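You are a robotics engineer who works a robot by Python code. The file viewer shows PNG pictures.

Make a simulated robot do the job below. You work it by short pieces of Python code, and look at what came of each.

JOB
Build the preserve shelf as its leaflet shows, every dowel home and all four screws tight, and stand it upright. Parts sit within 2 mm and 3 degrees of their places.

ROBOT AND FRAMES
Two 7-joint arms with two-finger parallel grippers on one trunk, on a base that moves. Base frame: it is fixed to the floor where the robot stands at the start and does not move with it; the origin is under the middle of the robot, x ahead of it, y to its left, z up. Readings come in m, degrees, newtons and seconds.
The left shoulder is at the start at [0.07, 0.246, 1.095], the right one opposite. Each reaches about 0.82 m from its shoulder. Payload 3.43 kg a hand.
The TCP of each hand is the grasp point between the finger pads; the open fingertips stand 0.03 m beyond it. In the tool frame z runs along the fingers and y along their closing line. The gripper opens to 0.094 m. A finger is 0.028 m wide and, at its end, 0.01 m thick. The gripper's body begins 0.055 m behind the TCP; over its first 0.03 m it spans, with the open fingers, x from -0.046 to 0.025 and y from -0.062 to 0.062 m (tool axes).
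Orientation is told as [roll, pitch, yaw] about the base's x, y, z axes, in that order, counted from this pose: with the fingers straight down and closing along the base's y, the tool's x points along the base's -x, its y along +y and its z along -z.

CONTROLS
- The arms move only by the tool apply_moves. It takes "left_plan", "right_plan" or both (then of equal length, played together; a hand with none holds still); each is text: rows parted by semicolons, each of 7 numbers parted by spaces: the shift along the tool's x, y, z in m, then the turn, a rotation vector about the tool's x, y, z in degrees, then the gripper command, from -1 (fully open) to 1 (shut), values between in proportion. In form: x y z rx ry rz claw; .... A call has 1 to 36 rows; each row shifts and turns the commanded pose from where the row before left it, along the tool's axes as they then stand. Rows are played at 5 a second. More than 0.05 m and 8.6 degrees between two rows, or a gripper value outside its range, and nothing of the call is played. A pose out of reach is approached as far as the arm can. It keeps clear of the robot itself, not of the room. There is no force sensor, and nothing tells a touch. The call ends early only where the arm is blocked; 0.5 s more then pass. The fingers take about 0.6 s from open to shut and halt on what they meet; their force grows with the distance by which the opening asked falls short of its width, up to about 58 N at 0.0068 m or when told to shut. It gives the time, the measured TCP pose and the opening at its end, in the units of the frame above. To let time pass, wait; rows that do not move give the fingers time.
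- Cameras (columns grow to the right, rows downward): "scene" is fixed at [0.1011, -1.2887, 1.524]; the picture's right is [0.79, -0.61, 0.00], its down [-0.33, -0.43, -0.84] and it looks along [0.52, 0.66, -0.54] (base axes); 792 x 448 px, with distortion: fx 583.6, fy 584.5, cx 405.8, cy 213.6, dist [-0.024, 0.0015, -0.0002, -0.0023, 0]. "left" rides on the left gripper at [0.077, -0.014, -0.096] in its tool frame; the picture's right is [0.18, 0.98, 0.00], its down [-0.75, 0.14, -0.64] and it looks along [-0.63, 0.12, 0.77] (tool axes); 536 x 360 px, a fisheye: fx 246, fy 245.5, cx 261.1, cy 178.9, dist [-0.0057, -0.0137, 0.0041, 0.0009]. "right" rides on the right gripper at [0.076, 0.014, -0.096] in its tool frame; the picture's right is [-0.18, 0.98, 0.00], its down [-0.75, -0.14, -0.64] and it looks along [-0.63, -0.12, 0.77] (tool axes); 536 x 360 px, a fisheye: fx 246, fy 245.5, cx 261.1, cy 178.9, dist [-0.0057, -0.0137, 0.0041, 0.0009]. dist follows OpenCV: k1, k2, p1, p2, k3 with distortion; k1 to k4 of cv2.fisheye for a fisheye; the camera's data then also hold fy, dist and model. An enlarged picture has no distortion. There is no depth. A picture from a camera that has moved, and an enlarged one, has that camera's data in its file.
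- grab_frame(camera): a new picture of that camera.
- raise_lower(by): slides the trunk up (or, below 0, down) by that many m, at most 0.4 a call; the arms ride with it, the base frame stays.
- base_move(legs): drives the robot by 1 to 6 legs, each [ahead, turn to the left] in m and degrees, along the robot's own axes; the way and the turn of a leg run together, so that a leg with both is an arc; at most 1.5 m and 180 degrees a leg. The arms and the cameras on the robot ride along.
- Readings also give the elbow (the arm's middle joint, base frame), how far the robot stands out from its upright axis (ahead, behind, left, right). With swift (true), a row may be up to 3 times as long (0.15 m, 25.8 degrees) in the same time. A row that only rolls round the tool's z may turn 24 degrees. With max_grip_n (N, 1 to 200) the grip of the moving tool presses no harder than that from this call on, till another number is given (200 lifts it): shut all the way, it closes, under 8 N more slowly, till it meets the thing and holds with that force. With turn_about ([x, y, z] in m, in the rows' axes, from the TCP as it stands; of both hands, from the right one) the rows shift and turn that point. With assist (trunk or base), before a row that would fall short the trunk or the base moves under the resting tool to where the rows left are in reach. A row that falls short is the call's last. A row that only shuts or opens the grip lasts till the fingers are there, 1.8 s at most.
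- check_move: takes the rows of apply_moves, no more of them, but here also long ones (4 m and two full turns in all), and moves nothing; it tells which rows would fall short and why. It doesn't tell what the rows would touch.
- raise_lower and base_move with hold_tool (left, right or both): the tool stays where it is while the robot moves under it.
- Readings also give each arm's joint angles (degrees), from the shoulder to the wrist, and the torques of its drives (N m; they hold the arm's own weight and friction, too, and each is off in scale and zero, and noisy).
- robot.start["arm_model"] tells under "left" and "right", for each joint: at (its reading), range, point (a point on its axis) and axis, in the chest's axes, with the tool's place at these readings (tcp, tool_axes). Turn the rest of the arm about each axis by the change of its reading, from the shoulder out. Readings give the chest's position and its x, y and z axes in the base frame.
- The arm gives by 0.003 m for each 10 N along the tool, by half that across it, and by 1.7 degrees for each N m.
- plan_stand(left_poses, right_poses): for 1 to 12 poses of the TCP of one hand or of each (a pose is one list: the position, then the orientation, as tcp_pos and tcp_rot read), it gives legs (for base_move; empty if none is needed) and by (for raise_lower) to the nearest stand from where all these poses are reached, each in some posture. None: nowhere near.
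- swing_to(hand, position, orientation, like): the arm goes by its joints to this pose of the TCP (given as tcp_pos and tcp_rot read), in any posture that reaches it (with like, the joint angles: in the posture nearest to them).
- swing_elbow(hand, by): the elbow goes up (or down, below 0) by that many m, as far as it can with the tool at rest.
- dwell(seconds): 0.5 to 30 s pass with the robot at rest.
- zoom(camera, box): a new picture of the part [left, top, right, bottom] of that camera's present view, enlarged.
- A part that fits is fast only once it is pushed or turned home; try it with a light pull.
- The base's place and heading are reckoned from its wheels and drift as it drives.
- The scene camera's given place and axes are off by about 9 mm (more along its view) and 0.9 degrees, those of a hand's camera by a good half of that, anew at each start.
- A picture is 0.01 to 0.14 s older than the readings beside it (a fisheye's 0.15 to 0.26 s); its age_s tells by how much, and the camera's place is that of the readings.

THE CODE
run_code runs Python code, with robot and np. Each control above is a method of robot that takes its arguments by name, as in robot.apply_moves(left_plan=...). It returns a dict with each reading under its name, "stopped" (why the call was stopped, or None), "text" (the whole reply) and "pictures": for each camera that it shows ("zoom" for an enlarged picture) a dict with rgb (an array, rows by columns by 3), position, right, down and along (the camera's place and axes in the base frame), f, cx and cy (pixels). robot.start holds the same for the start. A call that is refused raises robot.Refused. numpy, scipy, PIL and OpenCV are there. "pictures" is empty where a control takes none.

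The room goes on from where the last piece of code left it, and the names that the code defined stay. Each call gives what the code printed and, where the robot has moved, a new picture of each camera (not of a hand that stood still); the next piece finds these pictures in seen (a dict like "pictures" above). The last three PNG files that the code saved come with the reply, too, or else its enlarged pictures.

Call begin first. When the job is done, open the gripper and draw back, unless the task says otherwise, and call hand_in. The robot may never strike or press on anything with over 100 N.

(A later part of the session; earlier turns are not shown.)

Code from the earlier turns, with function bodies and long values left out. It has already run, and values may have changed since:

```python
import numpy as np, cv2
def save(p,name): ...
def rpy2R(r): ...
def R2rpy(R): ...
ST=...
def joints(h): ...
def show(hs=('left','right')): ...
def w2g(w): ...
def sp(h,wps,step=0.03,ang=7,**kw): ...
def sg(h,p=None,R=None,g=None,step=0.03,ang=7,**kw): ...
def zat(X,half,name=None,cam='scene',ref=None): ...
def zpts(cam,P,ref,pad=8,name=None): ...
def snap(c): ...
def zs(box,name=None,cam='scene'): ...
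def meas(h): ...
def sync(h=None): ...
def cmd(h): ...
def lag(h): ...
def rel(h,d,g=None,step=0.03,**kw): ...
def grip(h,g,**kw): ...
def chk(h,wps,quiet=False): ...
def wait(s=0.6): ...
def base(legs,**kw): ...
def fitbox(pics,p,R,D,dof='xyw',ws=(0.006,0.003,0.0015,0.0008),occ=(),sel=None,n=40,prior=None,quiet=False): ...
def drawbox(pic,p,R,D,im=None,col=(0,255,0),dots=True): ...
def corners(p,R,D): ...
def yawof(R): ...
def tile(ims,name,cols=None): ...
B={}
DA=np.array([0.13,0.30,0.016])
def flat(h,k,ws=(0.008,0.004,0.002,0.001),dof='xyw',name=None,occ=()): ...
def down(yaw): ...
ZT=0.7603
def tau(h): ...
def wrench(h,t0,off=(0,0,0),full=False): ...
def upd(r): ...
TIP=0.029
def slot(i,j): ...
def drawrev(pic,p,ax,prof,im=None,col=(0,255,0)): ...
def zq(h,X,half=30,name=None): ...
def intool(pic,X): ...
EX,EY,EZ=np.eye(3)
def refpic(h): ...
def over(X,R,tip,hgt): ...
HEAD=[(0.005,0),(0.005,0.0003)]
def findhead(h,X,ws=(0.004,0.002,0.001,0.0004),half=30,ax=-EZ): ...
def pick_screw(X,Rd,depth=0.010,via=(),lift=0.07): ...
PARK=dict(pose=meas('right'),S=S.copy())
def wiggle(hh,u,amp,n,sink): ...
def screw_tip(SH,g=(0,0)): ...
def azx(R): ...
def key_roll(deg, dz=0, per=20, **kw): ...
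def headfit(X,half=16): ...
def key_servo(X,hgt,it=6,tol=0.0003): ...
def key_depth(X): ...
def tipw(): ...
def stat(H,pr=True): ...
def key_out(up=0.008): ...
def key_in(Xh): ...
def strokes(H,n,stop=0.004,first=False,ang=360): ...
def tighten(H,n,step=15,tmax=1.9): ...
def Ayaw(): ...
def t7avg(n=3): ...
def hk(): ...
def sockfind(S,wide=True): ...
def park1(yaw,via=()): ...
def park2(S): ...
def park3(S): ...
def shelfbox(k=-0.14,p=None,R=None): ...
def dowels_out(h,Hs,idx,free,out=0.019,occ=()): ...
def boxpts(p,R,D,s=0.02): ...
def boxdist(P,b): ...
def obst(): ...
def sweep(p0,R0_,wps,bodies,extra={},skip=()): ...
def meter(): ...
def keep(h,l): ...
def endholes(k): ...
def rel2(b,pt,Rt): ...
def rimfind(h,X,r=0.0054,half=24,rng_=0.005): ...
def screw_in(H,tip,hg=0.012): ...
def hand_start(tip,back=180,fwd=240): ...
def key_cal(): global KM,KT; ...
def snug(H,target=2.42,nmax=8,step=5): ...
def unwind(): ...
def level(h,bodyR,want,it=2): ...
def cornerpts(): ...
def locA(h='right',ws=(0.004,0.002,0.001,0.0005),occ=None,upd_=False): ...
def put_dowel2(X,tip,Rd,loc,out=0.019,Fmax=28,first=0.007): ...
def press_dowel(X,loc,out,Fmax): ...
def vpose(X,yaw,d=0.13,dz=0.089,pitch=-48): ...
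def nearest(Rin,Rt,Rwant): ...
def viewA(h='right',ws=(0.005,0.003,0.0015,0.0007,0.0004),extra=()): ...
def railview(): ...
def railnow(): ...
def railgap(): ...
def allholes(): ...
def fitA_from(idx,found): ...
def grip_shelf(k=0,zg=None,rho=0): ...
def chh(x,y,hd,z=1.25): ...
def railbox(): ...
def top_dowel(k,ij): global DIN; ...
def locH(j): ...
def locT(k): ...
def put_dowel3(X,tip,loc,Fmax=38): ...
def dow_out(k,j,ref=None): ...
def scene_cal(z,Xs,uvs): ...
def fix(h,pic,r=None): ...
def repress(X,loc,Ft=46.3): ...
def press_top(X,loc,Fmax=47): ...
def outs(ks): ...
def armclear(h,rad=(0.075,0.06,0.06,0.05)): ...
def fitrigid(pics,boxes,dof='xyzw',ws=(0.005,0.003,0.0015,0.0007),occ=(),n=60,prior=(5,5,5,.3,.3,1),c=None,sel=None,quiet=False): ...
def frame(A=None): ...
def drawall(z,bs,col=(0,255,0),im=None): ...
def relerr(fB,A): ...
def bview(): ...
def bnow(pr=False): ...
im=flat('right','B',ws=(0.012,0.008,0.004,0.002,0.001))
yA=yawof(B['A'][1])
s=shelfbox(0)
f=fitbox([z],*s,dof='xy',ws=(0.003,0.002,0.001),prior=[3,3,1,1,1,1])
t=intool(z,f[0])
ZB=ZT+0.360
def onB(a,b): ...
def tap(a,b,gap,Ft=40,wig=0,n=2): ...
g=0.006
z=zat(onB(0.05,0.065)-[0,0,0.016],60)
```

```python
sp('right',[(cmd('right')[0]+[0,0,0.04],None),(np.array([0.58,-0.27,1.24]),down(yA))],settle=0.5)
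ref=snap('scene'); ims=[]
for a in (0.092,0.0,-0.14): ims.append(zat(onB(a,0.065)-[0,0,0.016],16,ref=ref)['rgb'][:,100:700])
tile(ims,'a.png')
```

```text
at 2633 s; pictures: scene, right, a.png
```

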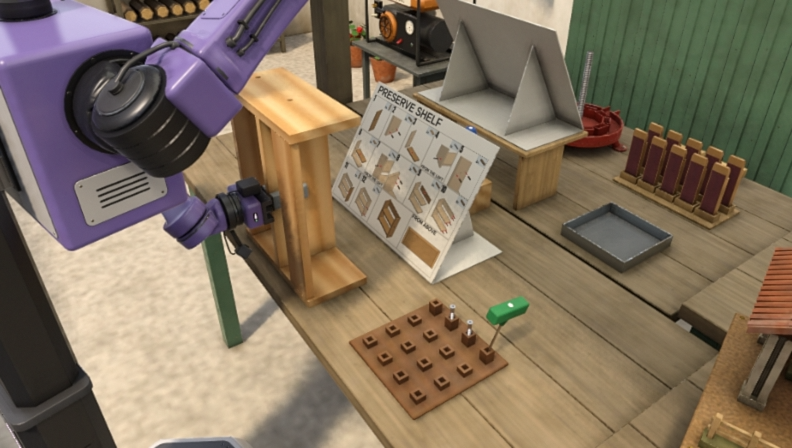

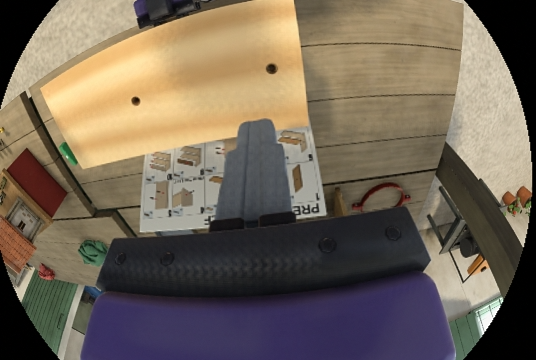

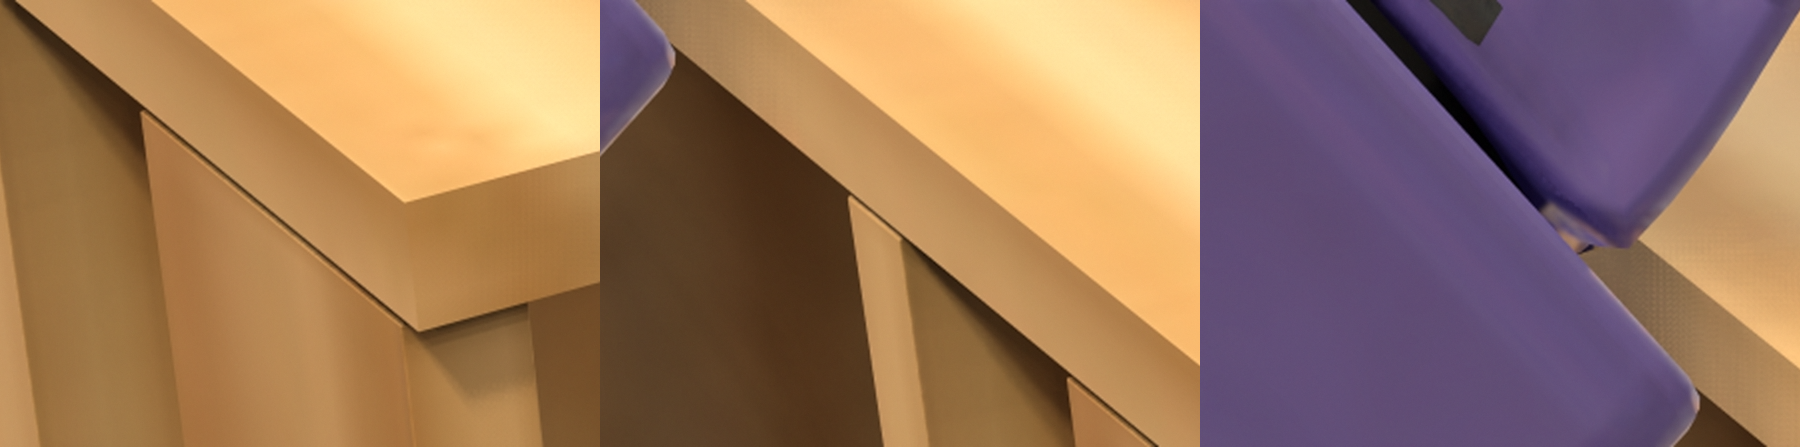

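```python
for a,b in ((0.118,0.05),(0.118,0.0),(0.075,0.052),(0.118,0.05)):
    tap(a,b,0.002,43,0.003,2)
    if ST.bad: break
sp('right',[(cmd('right')[0]+[0,0,0.04],None),(np.array([0.58,-0.27,1.24]),down(yA))],settle=0.5)
ref=snap('scene'); ims=[]
for a in (0.092,0.0): ims.append(zat(onB(a,0.065)-[0,0,0.016],16,ref=ref)['rgb'][:,100:700])
ims.append(zat(onB(0.092,0.065)-[0,0,0.344],16,ref=ref)['rgb'][:,100:700])
tile(ims,'a.png')
```

```text
tap a0.118 b0.050: gap 1.1 -> 1.2 -> 2.5 F 43 lag -18.1 L [ 0.8 -1.1 -0.7]
tap a0.118 b0.000: gap 1.7 -> 0.2 -> 0.2 F 45 lag -18.0 L [-0.1 -0.1  0.6]
tap a0.075 b0.052: gap 1.7 -> 0.1 -> -0.0 F 42 lag -16.2 L [0.7 0.2 0.2]
tap a0.118 b0.050: gap 1.3 -> 0.5 -> 0.1 F 44 lag -15.9 L [ 0.1 -0.6  0.2]
at 2684 s; pictures: scene, right, left, a.png
```

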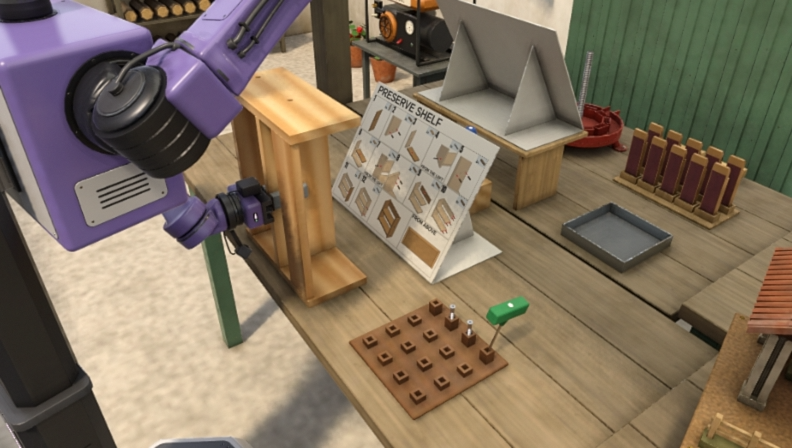

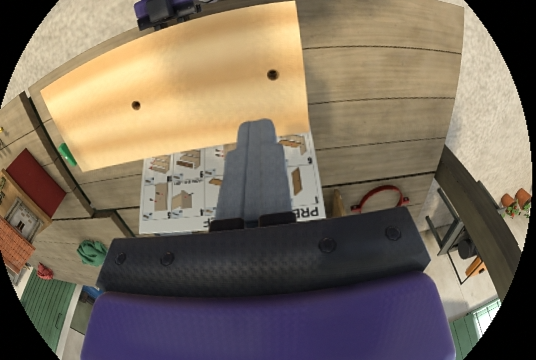

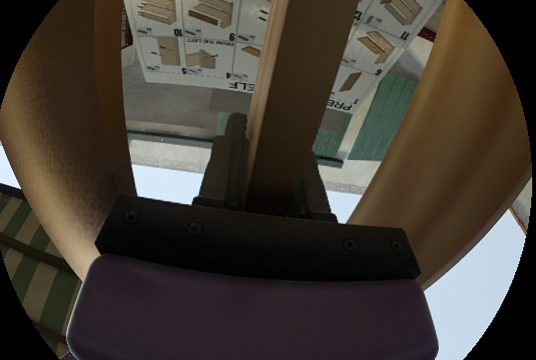

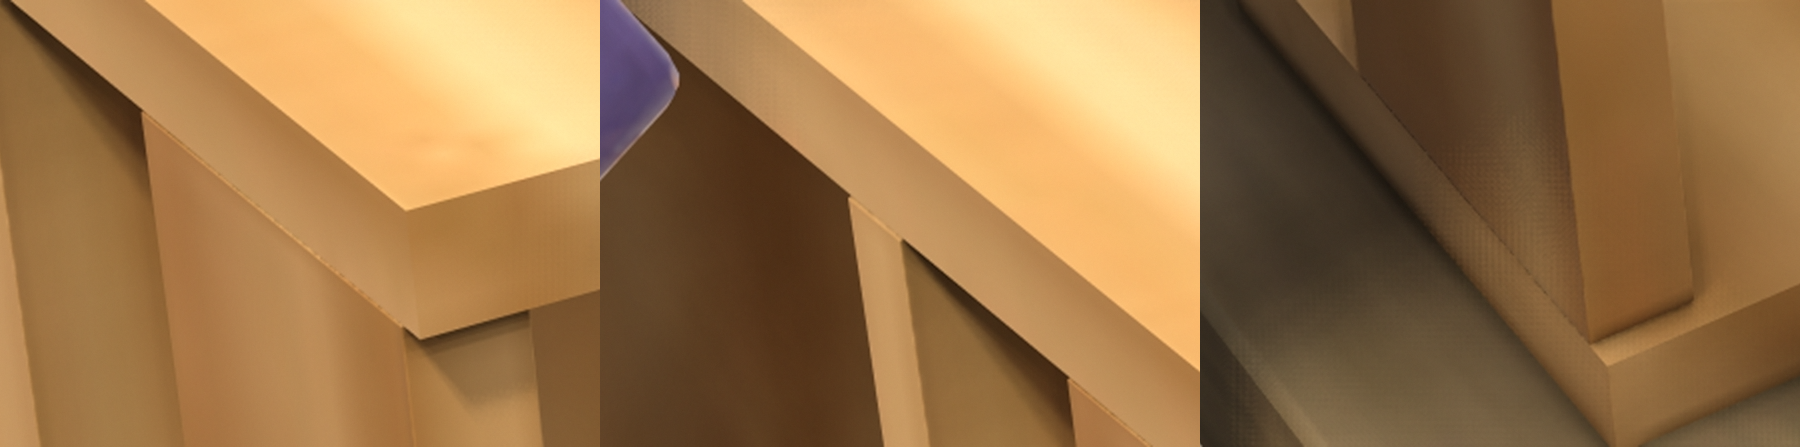

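```python
for a,b in ((-0.14,0.035),(-0.14,-0.035),(0.0,-0.035)):
    tap(a,b,0.002,42,0.003,1)
    if ST.bad: break
sp('right',[(cmd('right')[0]+[0,0,0.04],None,-1)],settle=0.5)
V=vpose(onB(-0.05,-0.065)-[0,0,0.016],150,0.10,0.03,-62)
print(V[0]); ok=chk('right',[(V[0]+[0,0,0.08],V[1]),V])
```

```text
tap a-0.140 b0.035: gap 0.5 -> 1.3 -> 1.3 F 40 lag -17.9 L [ 0.  -0.6 -0.8]
tap a-0.140 b-0.035: gap 1.1 -> 0.8 -> 0.8 F 42 lag -19.3 L [-0.8 -0.5  0.3]
tap a0.000 b-0.035: gap 0.1 -> 0.1 -> 0.1 F 42 lag -17.5 L [-1.  -1.2  0. ]
[ 0.7108 -0.398   1.1343]
every row is in reach
at 2718 s; pictures: scene, right, left
```

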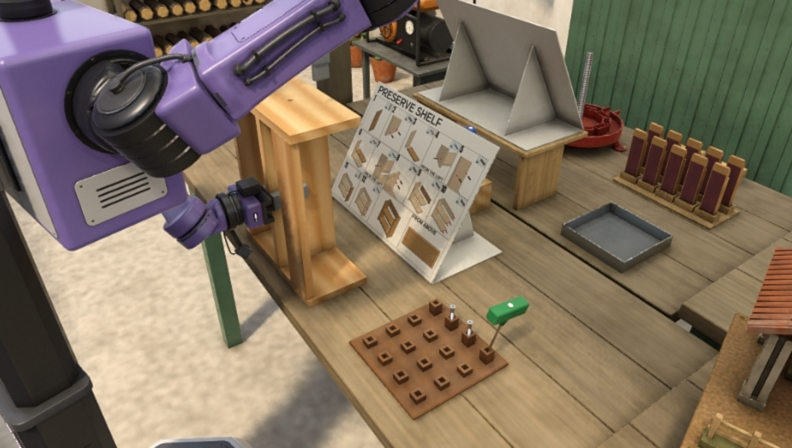

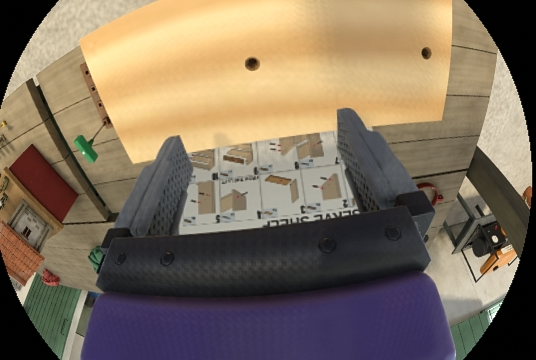

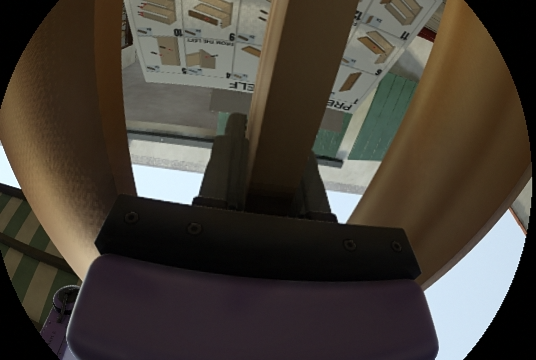

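```python
sp('right',[(np.array([0.68,-0.42,1.22]),rpy2R([0,-20,80])),(V[0]+[0,0,0.08],V[1]),(V[0]+[0,0,0.01],V[1],None,0.02)],settle=0.6); show(['right']); armclear('right')
ims=[zq('right',onB(a,-0.065)-[0,0,0.016],22)['rgb'] for a in (0,-0.14)]; tile(ims,'a.png')
```

```text
right [0.7107, -0.3988, 1.1427] [0.4, -62.5, 149.1] w 0.0941 q [94.7, 10.0, 67.3, 31.2, 48.1, -149.1, -50.8] el [0.5529, -0.6192, 1.2638]
base [0.1532, -0.4157, 9.8] chest [0.1495, -0.4157, 1.2501] t 2726.4
right {'s1': np.float64(0.236), 's2': np.float64(0.16), 'rail': np.float64(0.119), 'leaf': np.float64(0.131)}
at 2726 s; pictures: scene, right, a.png
```

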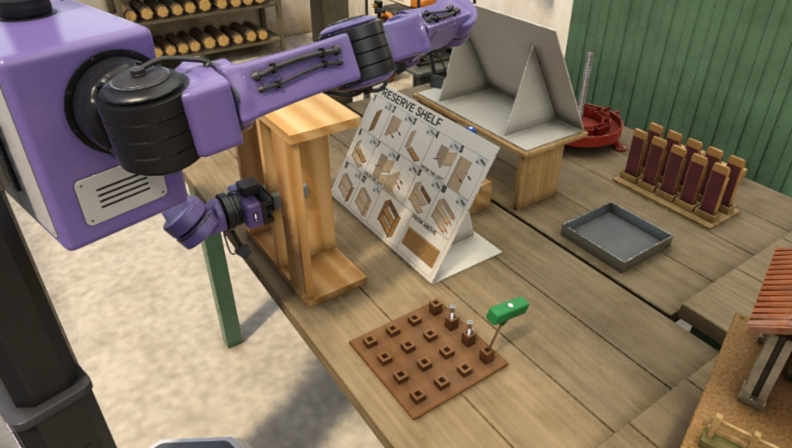

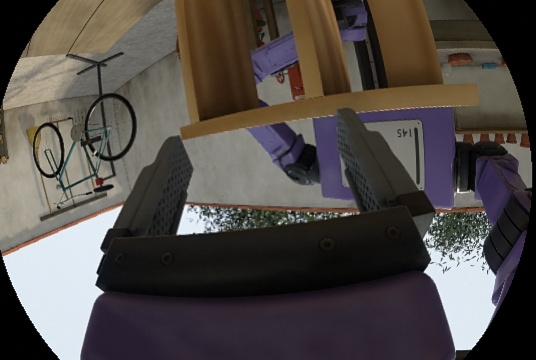

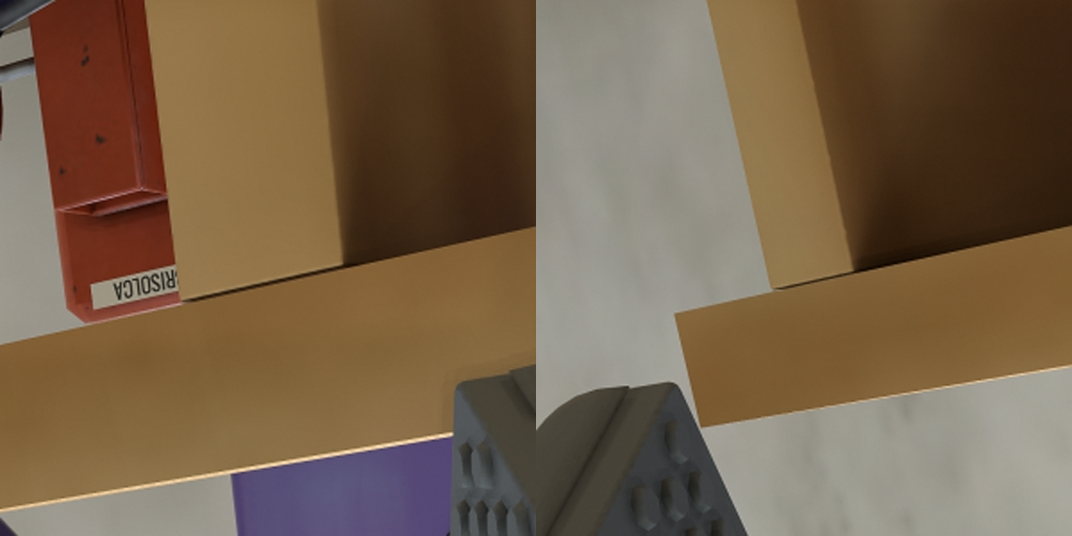

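```python
sp('right',[(V[0]+[0,0,0.08],None),(np.array([0.68,-0.42,1.22]),rpy2R([0,-20,80]),1),(np.array([0.61,-0.39,1.19]),down(yA))],settle=0.5)
for a,b in ((0.0,-0.054),(-0.14,-0.054)):
    tap(a,b,0.002,43,0.003,2)
    if ST.bad: break
Rd=down(-3.6)
SH=pick_screw(slot(3,1),Rd,via=[(cmd('right')[0]+[0,0,0.05],None),(np.array([0.60,-0.68,1.20]),Rd,w2g(0.028)),(np.array([0.65,-0.73,1.0]),Rd)]); ims=list(ST.ims); print(SH)
sg('right',[0.60,-0.72,1.0],settle=0.6)
ST_=screw_tip(SH); tile(ims+ST.ims,'a.png')
```

```text
tap a0.000 b-0.054: gap 0.5 -> 0.4 -> 0.1 F 43 lag -19.8 L [-0.8 -1.1 -0.4]
tap a-0.140 b-0.054: gap 0.5 -> 0.8 -> 0.6 F 40 lag -20.3 L [-0.3 -1.   0.5]
head [-1.05 -2.66  0.  ] score 0.98 (98, np.float64(1.0))
head [0.06 0.38 0.  ] score 0.95 (112, np.float64(1.0))
head in tool [ 0.3818 -0.9793 20.1065]
head [0.62 0.31 0.  ] score 0.96 (112, np.float64(1.0))
head in tool [-0.1347 -0.1586 20.0781]
w 0.0083
w 0.0083
[-0.0001  0.      0.0201]
tip in tool [ 0.4518 -0.3861 70.0731] (69, np.float64(0.8840579710144928))
at 2776 s; pictures: scene, right, left, a.png
```

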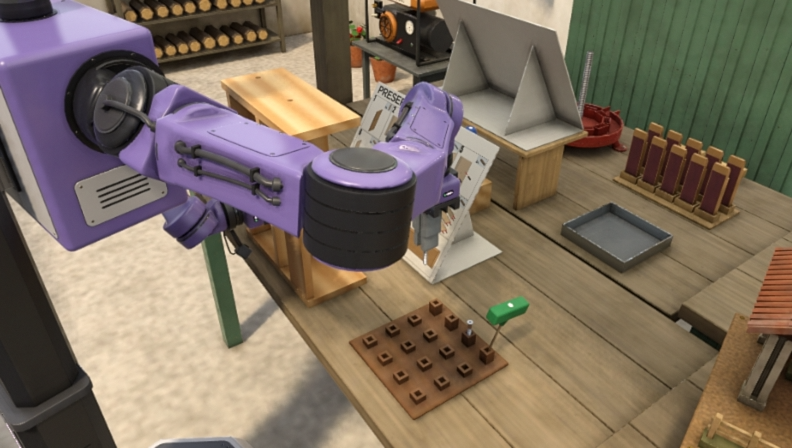

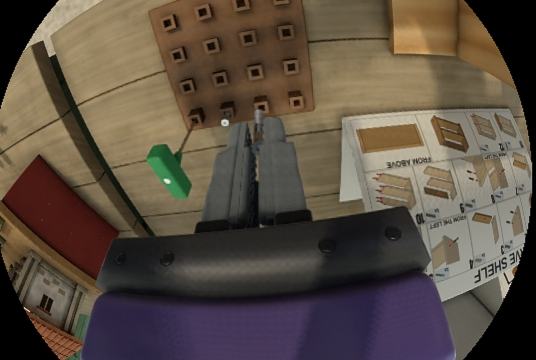

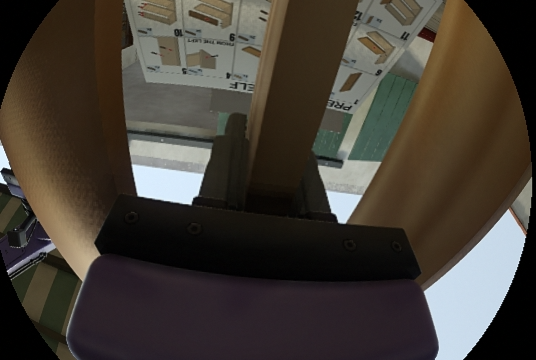

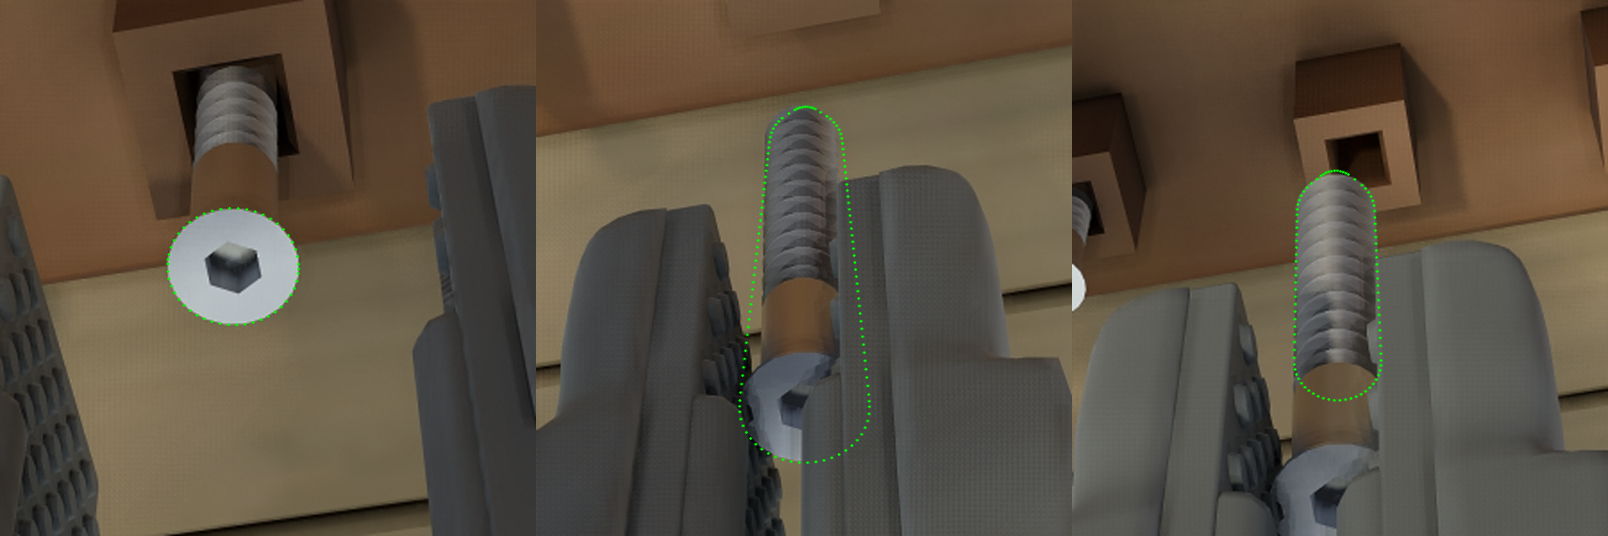

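```python
Hb=onB(-0.14,0); Hm_=onB(0,0)
sp('right',[(np.array([0.60,-0.70,1.25]),None),(over(Hb,Rd,ST_,0.05),Rd),(over(Hb,Rd,ST_,0.02),None,None,0.012)],settle=0.6); show(['right'])
Hb,z=rimfind('right',Hb,rng_=0.006); im=ST.im
Hb,hit=screw_in(Hb,ST_); d=(meas('right')[0]+meas('right')[1]@ST_-Hb)[2]; print(hit,d)
if hit and d<-0.017:
    hand_start(ST_,200,230)
    Xb,z=findhead('right',Hb+[0,0,0.0305]); tile([im,drawrev(z,Xb,-EZ,HEAD)],'a.png')
```

```text
right [0.5642, -0.2546, 1.2113] [-0.1, -0.1, -3.6] w 0.0083 q [132.1, -1.2, 68.0, 79.2, -14.2, -97.0, 110.8] el [0.4755, -0.5733, 1.4334]
base [0.1532, -0.4157, 9.8] chest [0.1505, -0.4162, 1.2476] t 2782.1
rim [-0.2  0.1  0. ] score 1.00
rim [0. 0. 0.] score 1.00
  err [-0.34  0.22 -8.92]
rim [1.1 0.2 0. ] score 0.91
  err [ 0.05 -0.2  -0.61]
  tip [-0.2  0.5 -5.5] F [ 0.1 -0.1  0.2] lag [-0.9 -0.8  0.3  0.1  0.  -0. ]
  tip [ -0.6   0.8 -11.1] F [ 0.  -0.4  0.5] lag [-0.4 -1.2 -0.1  0.1  0.1  0. ]
  tip [ -0.    0.3 -16.8] F [-0.1 -0.2  0.1] lag [-1.1 -0.7  0.6  0.1  0.  -0. ]
  tip [  0.5   0.6 -19.1] F [-0.2 -0.7  0.6] lag [-1.5 -1.  -0.1  0.1  0.1  0. ]
  tip [ -0.3   1.1 -19. ] F [1.2 1.  2.1] lag [-0.6 -1.3 -2.2 -0.   0.2 -0. ]
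  tip [ -0.3   0.9 -19.7] F [1.4 1.1 7.6] lag [-0.6 -0.9 -3.5 -0.2  0.2  0. ]
True -0.019691797331497174
tau7 0.21 [ 0.3 -1.5 -0.8  0.3  0.   0. ] q7 133.5
head [-0.77  0.5   0.  ] score 0.98 (98, np.float64(1.0))
at 2804 s; pictures: scene, right, left, a.png
```

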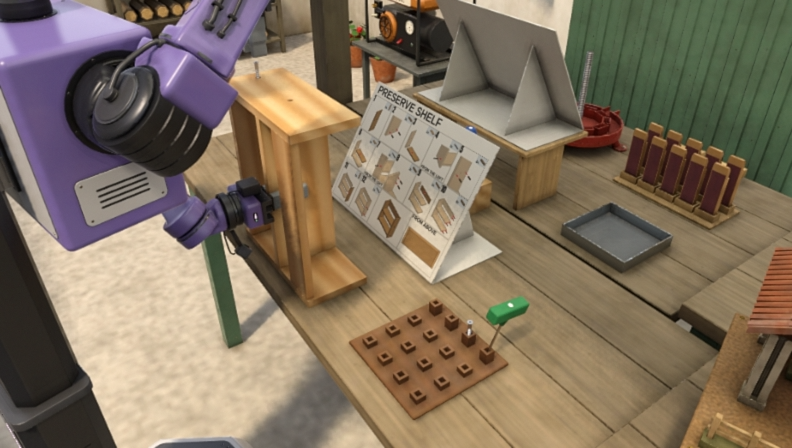

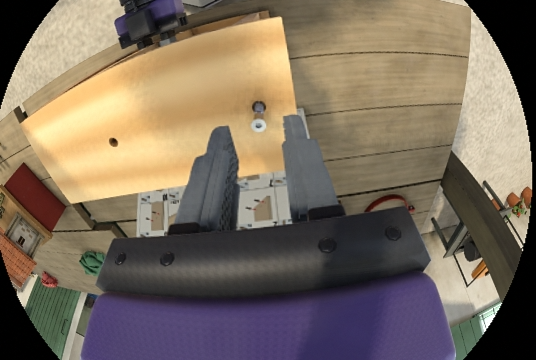

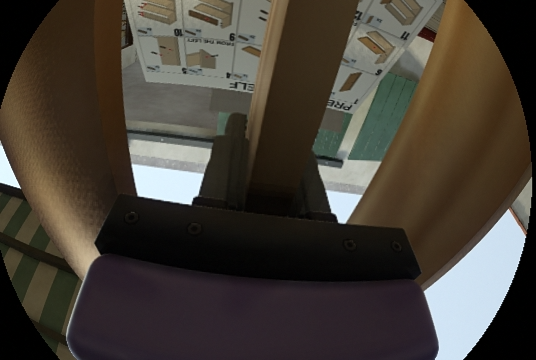

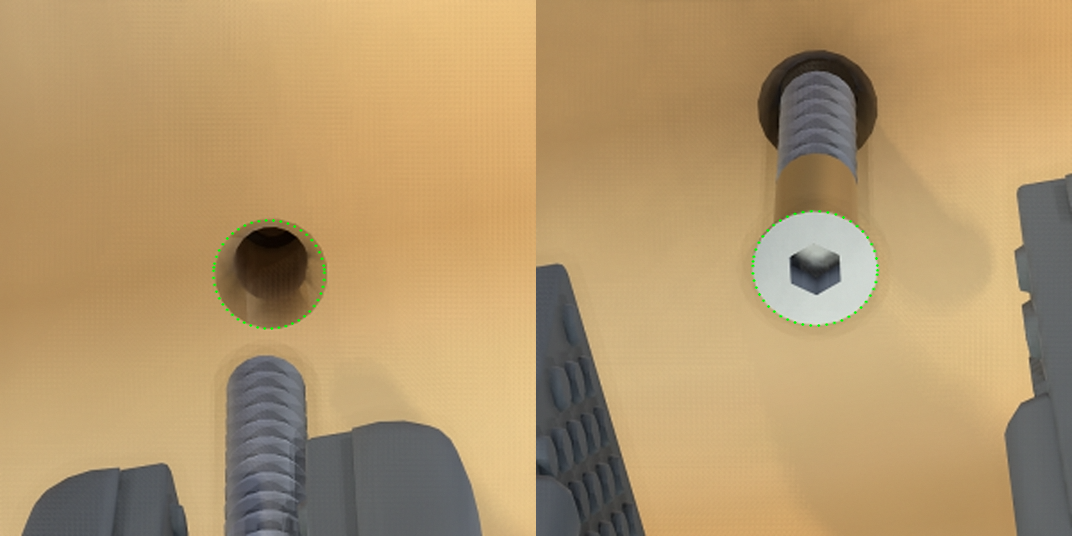

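```python
import time, inspect, os
import glob
SRC={}
for i in range(1,35):
    fn=f'/workdir/runs/start0/lib{i}.py'
    if not os.path.exists(fn): continue
    txt=open(fn).read()
    import ast
    try: t=ast.parse(txt)
    except Exception as ex: print(i,ex); continue
    for nd in t.body:
        if isinstance(nd,ast.FunctionDef): SRC[nd.name]=(i,ast.get_source_segment(txt,nd))
def src(*ns):
    for n in ns: print('#',SRC[n][0] if n in SRC else 'NOT FOUND '+n); print(SRC[n][1] if n in SRC else '')
src('pick_screw','screw_tip','rimfind','screw_in','hand_start','findhead','slot','over')
```

```text
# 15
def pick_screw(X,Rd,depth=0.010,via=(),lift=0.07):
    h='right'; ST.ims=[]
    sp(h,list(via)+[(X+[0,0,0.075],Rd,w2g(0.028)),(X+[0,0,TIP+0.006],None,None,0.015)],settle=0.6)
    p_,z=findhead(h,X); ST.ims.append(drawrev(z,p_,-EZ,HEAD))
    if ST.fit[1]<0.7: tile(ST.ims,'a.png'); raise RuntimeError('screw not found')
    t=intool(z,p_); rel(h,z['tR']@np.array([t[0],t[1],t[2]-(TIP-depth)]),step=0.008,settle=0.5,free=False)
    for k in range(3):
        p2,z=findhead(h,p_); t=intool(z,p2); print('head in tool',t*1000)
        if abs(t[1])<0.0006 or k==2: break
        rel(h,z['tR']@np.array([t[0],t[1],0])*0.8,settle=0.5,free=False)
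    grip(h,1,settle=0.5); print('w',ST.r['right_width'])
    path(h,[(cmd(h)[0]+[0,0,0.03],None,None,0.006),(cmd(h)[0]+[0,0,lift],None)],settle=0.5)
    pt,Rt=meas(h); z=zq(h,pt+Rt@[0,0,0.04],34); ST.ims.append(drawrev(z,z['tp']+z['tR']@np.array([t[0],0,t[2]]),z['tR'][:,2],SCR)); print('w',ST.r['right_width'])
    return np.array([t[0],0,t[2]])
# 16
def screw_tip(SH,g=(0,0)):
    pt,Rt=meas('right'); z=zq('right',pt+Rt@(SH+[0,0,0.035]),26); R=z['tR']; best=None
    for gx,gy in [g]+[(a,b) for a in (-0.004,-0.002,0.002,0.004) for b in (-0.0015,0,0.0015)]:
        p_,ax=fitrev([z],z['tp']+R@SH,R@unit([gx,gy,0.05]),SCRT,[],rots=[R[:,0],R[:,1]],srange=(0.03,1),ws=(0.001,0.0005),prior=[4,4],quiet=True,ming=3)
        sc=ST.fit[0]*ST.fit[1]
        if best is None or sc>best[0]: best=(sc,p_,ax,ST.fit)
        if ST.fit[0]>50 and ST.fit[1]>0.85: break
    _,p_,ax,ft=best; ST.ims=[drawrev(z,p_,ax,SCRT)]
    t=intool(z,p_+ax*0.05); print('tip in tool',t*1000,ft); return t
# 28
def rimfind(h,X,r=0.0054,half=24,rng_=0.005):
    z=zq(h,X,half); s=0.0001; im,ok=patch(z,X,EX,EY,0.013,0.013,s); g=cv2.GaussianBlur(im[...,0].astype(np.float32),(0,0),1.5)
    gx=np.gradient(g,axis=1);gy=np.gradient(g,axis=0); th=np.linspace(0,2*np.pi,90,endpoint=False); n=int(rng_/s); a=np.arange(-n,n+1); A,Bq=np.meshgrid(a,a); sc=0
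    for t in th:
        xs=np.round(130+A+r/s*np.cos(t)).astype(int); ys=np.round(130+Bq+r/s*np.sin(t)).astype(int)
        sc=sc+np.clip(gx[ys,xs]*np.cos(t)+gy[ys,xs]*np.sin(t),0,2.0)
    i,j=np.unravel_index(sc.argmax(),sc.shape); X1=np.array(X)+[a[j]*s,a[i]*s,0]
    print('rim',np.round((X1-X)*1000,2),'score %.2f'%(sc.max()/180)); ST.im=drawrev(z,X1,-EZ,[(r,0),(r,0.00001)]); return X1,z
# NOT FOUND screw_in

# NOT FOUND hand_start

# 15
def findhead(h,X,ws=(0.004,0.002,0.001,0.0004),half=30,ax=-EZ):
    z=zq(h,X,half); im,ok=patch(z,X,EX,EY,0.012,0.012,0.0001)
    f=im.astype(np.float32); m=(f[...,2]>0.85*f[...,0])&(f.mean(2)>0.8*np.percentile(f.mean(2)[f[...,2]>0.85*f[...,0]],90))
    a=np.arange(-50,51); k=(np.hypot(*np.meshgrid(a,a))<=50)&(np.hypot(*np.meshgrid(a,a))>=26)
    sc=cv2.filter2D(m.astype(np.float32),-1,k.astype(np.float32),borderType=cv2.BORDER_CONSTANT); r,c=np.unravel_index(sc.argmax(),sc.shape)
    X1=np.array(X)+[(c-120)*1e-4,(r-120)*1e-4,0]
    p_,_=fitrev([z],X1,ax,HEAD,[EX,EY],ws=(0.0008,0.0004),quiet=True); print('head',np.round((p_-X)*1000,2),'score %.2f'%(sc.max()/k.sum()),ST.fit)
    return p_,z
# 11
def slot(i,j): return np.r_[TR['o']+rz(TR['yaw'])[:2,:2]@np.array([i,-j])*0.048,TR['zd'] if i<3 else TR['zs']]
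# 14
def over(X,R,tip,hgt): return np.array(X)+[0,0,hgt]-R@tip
at 2804 s; pictures: none, as the robot has not moved
```

```python
src('key_hover','key_take','key_cal','keyR','hexangle','key_roll','roll_rows','key_in','key_out','strokes','tighten','snug','unwind','azx','wrap60')
```

```text
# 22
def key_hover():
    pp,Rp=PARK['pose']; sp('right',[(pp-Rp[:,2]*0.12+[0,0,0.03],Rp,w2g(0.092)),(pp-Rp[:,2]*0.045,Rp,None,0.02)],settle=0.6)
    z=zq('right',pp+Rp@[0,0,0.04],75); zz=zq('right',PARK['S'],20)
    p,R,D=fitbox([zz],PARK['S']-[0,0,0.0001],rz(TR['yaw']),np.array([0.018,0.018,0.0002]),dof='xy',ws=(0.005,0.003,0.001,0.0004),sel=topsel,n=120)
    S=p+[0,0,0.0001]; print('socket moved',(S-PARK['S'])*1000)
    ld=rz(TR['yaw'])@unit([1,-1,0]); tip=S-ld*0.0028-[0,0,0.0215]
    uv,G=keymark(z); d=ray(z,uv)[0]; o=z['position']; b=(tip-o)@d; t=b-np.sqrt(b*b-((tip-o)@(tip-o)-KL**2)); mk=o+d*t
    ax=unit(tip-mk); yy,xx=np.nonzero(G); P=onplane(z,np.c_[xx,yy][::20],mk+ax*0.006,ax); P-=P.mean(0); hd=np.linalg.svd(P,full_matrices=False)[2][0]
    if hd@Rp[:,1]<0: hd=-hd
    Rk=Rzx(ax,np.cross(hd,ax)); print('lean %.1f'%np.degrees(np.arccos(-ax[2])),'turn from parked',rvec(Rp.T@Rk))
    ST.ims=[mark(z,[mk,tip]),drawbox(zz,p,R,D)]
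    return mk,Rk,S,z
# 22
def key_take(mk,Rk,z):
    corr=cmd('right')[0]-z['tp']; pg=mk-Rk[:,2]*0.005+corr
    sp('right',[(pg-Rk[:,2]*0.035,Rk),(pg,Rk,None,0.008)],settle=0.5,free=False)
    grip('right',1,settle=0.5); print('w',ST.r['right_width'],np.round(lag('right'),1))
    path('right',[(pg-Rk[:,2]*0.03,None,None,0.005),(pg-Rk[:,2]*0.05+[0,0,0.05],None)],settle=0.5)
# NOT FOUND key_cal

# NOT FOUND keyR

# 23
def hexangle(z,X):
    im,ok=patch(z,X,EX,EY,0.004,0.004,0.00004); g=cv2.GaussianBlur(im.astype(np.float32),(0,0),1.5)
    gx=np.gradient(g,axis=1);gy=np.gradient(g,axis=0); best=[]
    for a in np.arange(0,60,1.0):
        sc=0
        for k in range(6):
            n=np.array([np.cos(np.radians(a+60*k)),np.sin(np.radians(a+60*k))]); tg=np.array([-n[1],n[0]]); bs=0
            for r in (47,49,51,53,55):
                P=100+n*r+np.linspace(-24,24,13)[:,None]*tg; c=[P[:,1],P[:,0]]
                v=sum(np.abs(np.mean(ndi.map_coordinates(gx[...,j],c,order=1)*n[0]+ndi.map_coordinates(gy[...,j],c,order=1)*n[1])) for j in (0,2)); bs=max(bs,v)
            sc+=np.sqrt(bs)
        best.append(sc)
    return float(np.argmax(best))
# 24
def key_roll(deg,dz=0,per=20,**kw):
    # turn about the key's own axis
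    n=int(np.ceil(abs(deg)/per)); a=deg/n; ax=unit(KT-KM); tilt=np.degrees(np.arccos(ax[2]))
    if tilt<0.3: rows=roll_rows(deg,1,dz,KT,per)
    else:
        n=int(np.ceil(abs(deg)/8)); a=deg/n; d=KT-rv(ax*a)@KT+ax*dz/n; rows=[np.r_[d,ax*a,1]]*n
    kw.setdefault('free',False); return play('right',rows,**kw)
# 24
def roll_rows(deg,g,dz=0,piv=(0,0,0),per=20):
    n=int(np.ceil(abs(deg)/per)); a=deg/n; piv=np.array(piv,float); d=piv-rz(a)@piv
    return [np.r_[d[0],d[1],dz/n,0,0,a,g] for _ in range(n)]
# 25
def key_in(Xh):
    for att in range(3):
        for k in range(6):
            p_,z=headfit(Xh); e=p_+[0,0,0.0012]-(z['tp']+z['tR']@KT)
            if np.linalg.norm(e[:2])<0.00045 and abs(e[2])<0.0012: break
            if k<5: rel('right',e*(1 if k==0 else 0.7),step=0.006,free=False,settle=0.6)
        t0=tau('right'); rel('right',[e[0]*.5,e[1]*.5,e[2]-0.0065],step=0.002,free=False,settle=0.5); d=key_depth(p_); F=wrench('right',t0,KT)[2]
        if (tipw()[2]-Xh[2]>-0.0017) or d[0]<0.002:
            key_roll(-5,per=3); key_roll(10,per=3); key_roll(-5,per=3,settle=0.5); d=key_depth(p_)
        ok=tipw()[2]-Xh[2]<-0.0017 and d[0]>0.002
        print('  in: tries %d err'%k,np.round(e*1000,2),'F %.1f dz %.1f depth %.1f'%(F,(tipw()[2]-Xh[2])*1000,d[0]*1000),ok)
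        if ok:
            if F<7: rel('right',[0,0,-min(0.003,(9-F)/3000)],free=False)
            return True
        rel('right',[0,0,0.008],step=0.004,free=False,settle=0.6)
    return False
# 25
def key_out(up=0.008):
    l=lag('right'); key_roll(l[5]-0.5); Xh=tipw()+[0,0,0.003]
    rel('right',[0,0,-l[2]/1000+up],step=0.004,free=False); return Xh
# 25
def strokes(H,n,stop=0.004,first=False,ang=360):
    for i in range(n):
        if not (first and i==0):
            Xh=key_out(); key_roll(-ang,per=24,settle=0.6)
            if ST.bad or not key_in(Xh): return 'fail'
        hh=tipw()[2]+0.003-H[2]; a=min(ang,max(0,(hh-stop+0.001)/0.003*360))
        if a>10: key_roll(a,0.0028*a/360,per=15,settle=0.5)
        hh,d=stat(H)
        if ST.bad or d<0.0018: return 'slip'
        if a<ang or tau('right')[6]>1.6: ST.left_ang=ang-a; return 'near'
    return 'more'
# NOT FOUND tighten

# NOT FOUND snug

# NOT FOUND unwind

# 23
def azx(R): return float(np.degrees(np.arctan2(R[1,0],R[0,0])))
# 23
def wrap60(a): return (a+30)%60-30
at 2804 s; pictures: none, as the robot has not moved
```

```python
src('sp','sg','go','path','rel','rel2','grip','chk','swing','base','trunk','wait','sync','unload','lag','level','setdown','feel','keep')
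```

```text
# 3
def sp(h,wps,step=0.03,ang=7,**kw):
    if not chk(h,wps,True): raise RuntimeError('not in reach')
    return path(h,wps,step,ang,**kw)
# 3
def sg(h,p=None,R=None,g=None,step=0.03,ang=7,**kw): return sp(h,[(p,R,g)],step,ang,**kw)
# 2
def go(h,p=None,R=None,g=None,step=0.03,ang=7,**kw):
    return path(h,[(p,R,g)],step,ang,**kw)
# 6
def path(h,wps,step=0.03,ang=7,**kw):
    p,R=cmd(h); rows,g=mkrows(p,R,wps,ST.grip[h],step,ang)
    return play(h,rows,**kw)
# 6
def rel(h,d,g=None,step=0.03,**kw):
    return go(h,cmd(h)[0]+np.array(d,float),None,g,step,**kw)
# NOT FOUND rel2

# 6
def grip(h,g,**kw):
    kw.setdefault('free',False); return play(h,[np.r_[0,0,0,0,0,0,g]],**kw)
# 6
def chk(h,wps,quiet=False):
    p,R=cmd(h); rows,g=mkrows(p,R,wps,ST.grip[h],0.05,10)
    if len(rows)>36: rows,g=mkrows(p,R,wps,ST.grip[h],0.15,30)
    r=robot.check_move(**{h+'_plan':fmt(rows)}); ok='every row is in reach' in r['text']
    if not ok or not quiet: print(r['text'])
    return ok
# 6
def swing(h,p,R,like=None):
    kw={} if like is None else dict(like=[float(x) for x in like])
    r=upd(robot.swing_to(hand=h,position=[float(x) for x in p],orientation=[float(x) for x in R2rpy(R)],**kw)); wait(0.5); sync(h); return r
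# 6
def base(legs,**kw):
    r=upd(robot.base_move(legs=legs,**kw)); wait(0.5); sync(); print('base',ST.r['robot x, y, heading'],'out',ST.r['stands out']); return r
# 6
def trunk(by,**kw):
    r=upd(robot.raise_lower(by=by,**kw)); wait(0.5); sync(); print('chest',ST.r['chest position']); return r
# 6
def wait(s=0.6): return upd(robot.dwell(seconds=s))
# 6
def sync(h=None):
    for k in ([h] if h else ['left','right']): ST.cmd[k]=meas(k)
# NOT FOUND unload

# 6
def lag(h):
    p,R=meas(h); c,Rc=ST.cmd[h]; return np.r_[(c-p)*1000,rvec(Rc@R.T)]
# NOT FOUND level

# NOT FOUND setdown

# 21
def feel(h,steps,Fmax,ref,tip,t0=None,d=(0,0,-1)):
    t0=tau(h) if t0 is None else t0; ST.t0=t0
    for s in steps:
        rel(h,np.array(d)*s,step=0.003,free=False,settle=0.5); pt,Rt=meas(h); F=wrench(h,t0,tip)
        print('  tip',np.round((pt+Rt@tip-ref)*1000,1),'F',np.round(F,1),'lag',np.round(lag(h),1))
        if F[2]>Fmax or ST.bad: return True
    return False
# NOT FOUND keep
at 2804 s; pictures: none, as the robot has not moved
```

```python
Rd=down(-3.6); Rs=down(-93.6); X=slot(3,2); print(X, cmd('right')[0], R2rpy(cmd('right')[1]), joints('right'), PARK['pose'][0], R2rpy(PARK['pose'][1]))
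W=[(np.r_[cmd('right')[0][:2],1.25],None),(np.array([0.60,-0.70,1.25]),Rd,w2g(0.028)),(np.array([X[0],X[1]+0.0,1.05]),Rs),(X+[0,0,0.14],Rs)]
print(chk('right',W))
print(chk('right',W+[(X+[0,0,0.02],Rs)]))
```

```text
[ 0.6571 -0.7764  0.8162] [ 0.5645 -0.2541  1.1969] [-0.1344  0.0101 -3.8036] [131.   -1.4  67.3  80.2 -16.1 -94.9 110.8] [ 0.6713 -0.85    0.9009] [ -9.9983   9.7918 -94.5964]
every row is in reach
True
every row is in reach
True
at 2804 s; pictures: scene
```

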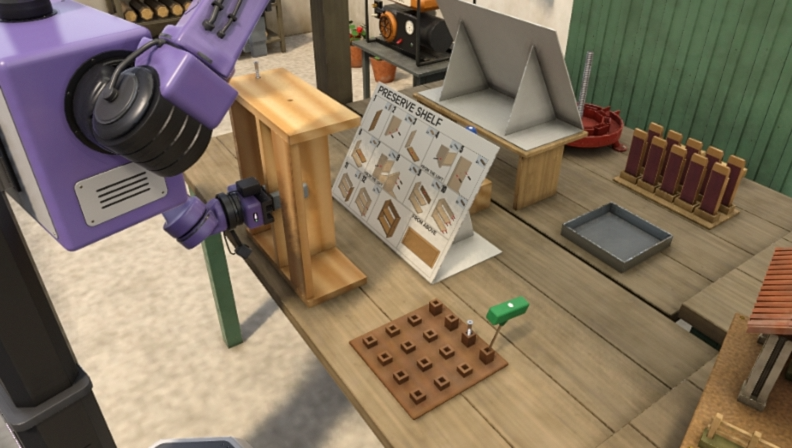

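```python
sp('right',W,settle=0.6)
sp('right',[(X+[0,0,0.085],Rs,None,0.015)],settle=0.6)
p_,z=findhead('right',X); print(intool(z,p_)*1000)
s=snap('scene'); zz=zs([400,200,600,380]) if False else None
tile([drawrev(z,p_,-EZ,HEAD)],'a.png')
```

```text
head [-1.37 -1.33  0.  ] score 0.97 (98, np.float64(1.0))
[-2.3239 -0.3586 83.7926]
at 2814 s; pictures: scene, right, left, a.png
```

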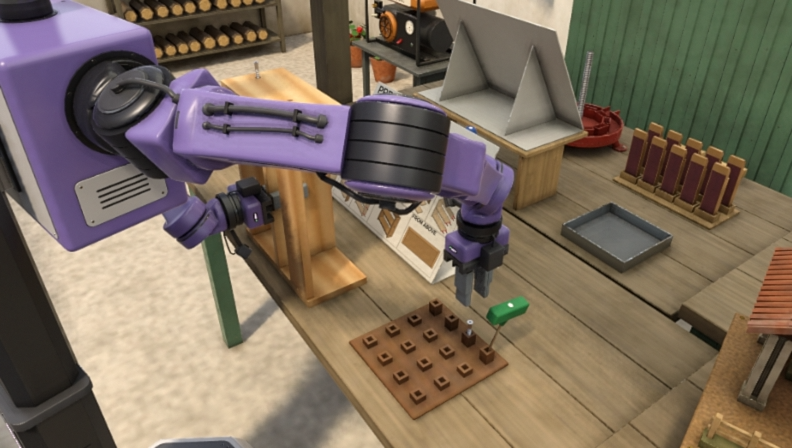

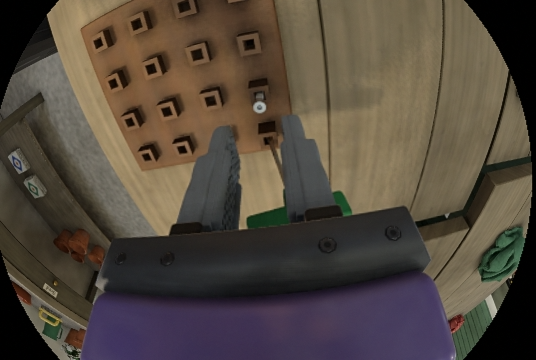

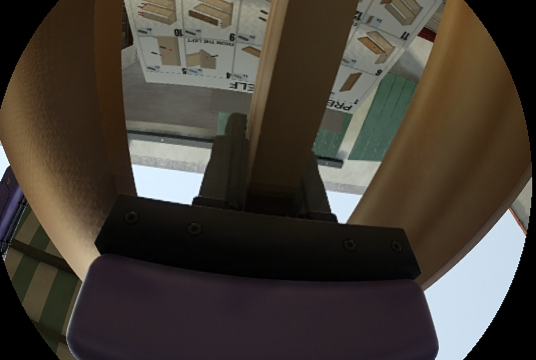

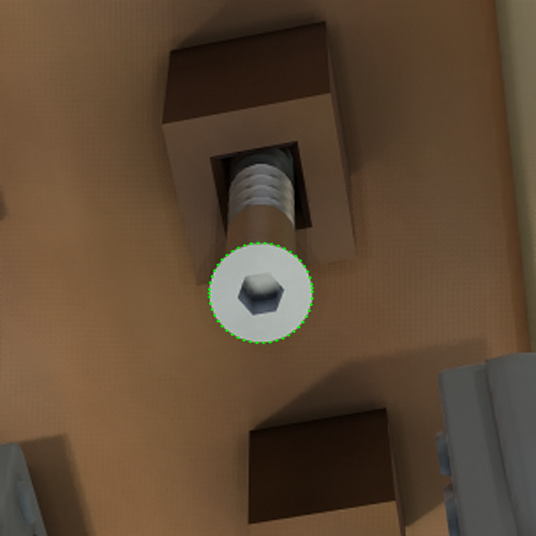

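```python
X=p_.copy()
SH=pick_screw(X,Rs,lift=0.10); print(SH*1000)
tile(ST.ims,'a.png')
```

```text
head [ 0.37 -1.66  0.  ] score 0.98 (98, np.float64(1.0))
head [0.34 0.85 0.  ] score 0.94 (116, np.float64(1.0))
head in tool [ 1.1613  0.6463 17.9401]
head [-0.9   0.74  0.  ] score 0.98 (114, np.float64(1.0))
head in tool [ 0.0537 -0.109  19.2709]
w 0.0081
w 0.0081
[ 0.0537  0.     19.2709]
at 2822 s; pictures: scene, right, left, a.png
```

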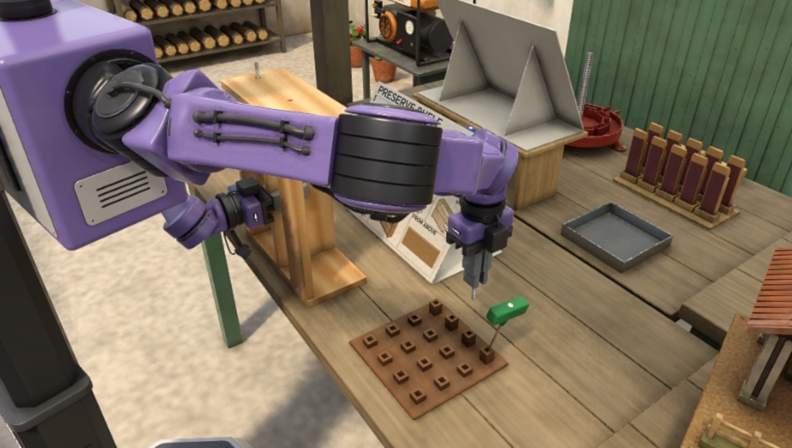

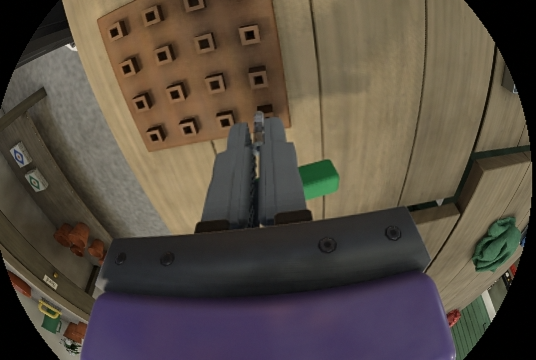

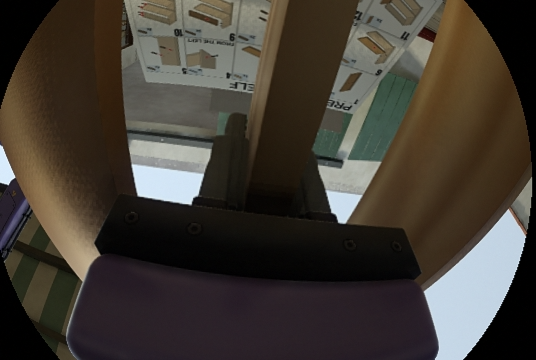

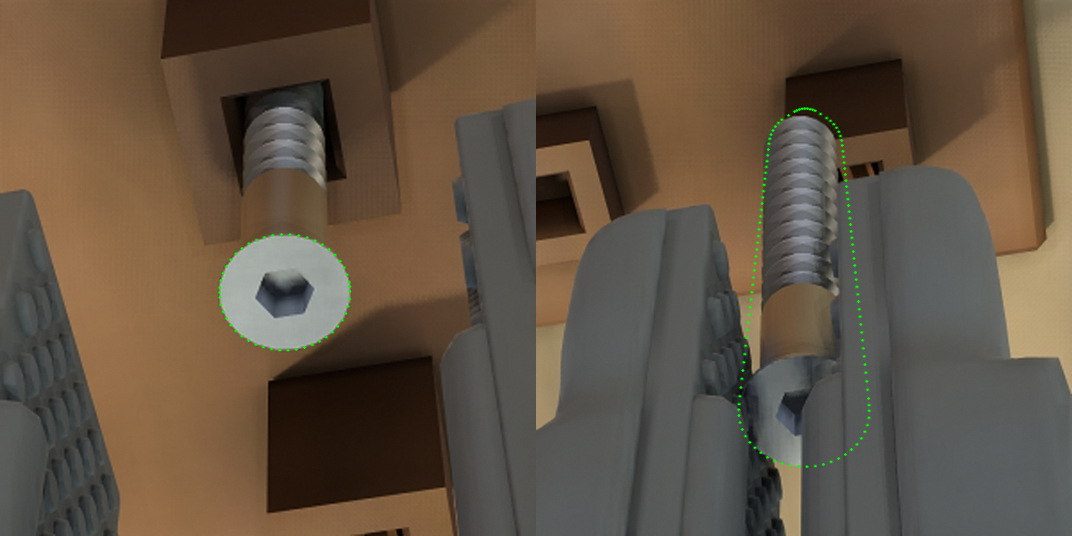

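```python
sp('right',[(np.array([0.62,-0.74,1.02]),None),(np.array([0.60,-0.72,1.0]),Rd)],settle=0.6)
ST_=screw_tip(SH); ims=list(ST.ims)
H=onB(0,0); print(H)
sp('right',[(np.array([0.60,-0.70,1.25]),Rd),(np.r_[H[:2],1.25],Rd),(over(H,Rd,ST_,0.02),Rd,None,0.015)],settle=0.6)
H,z=rimfind('right',H,rng_=0.006); ims.append(ST.im); tile(ims,'a.png'); print(H, joints('right'))
```

```text
tip in tool [-0.3554 -0.6577 69.2649] (64, np.float64(0.953125))
[ 0.5568 -0.3947  1.1203]
rim [0.1 1.8 0. ] score 1.00
[ 0.5569 -0.3929  1.1203] [138.8  25.8  65.  108.3 -20.5 -94.  110. ]
at 2832 s; pictures: scene, right, left, a.png
```

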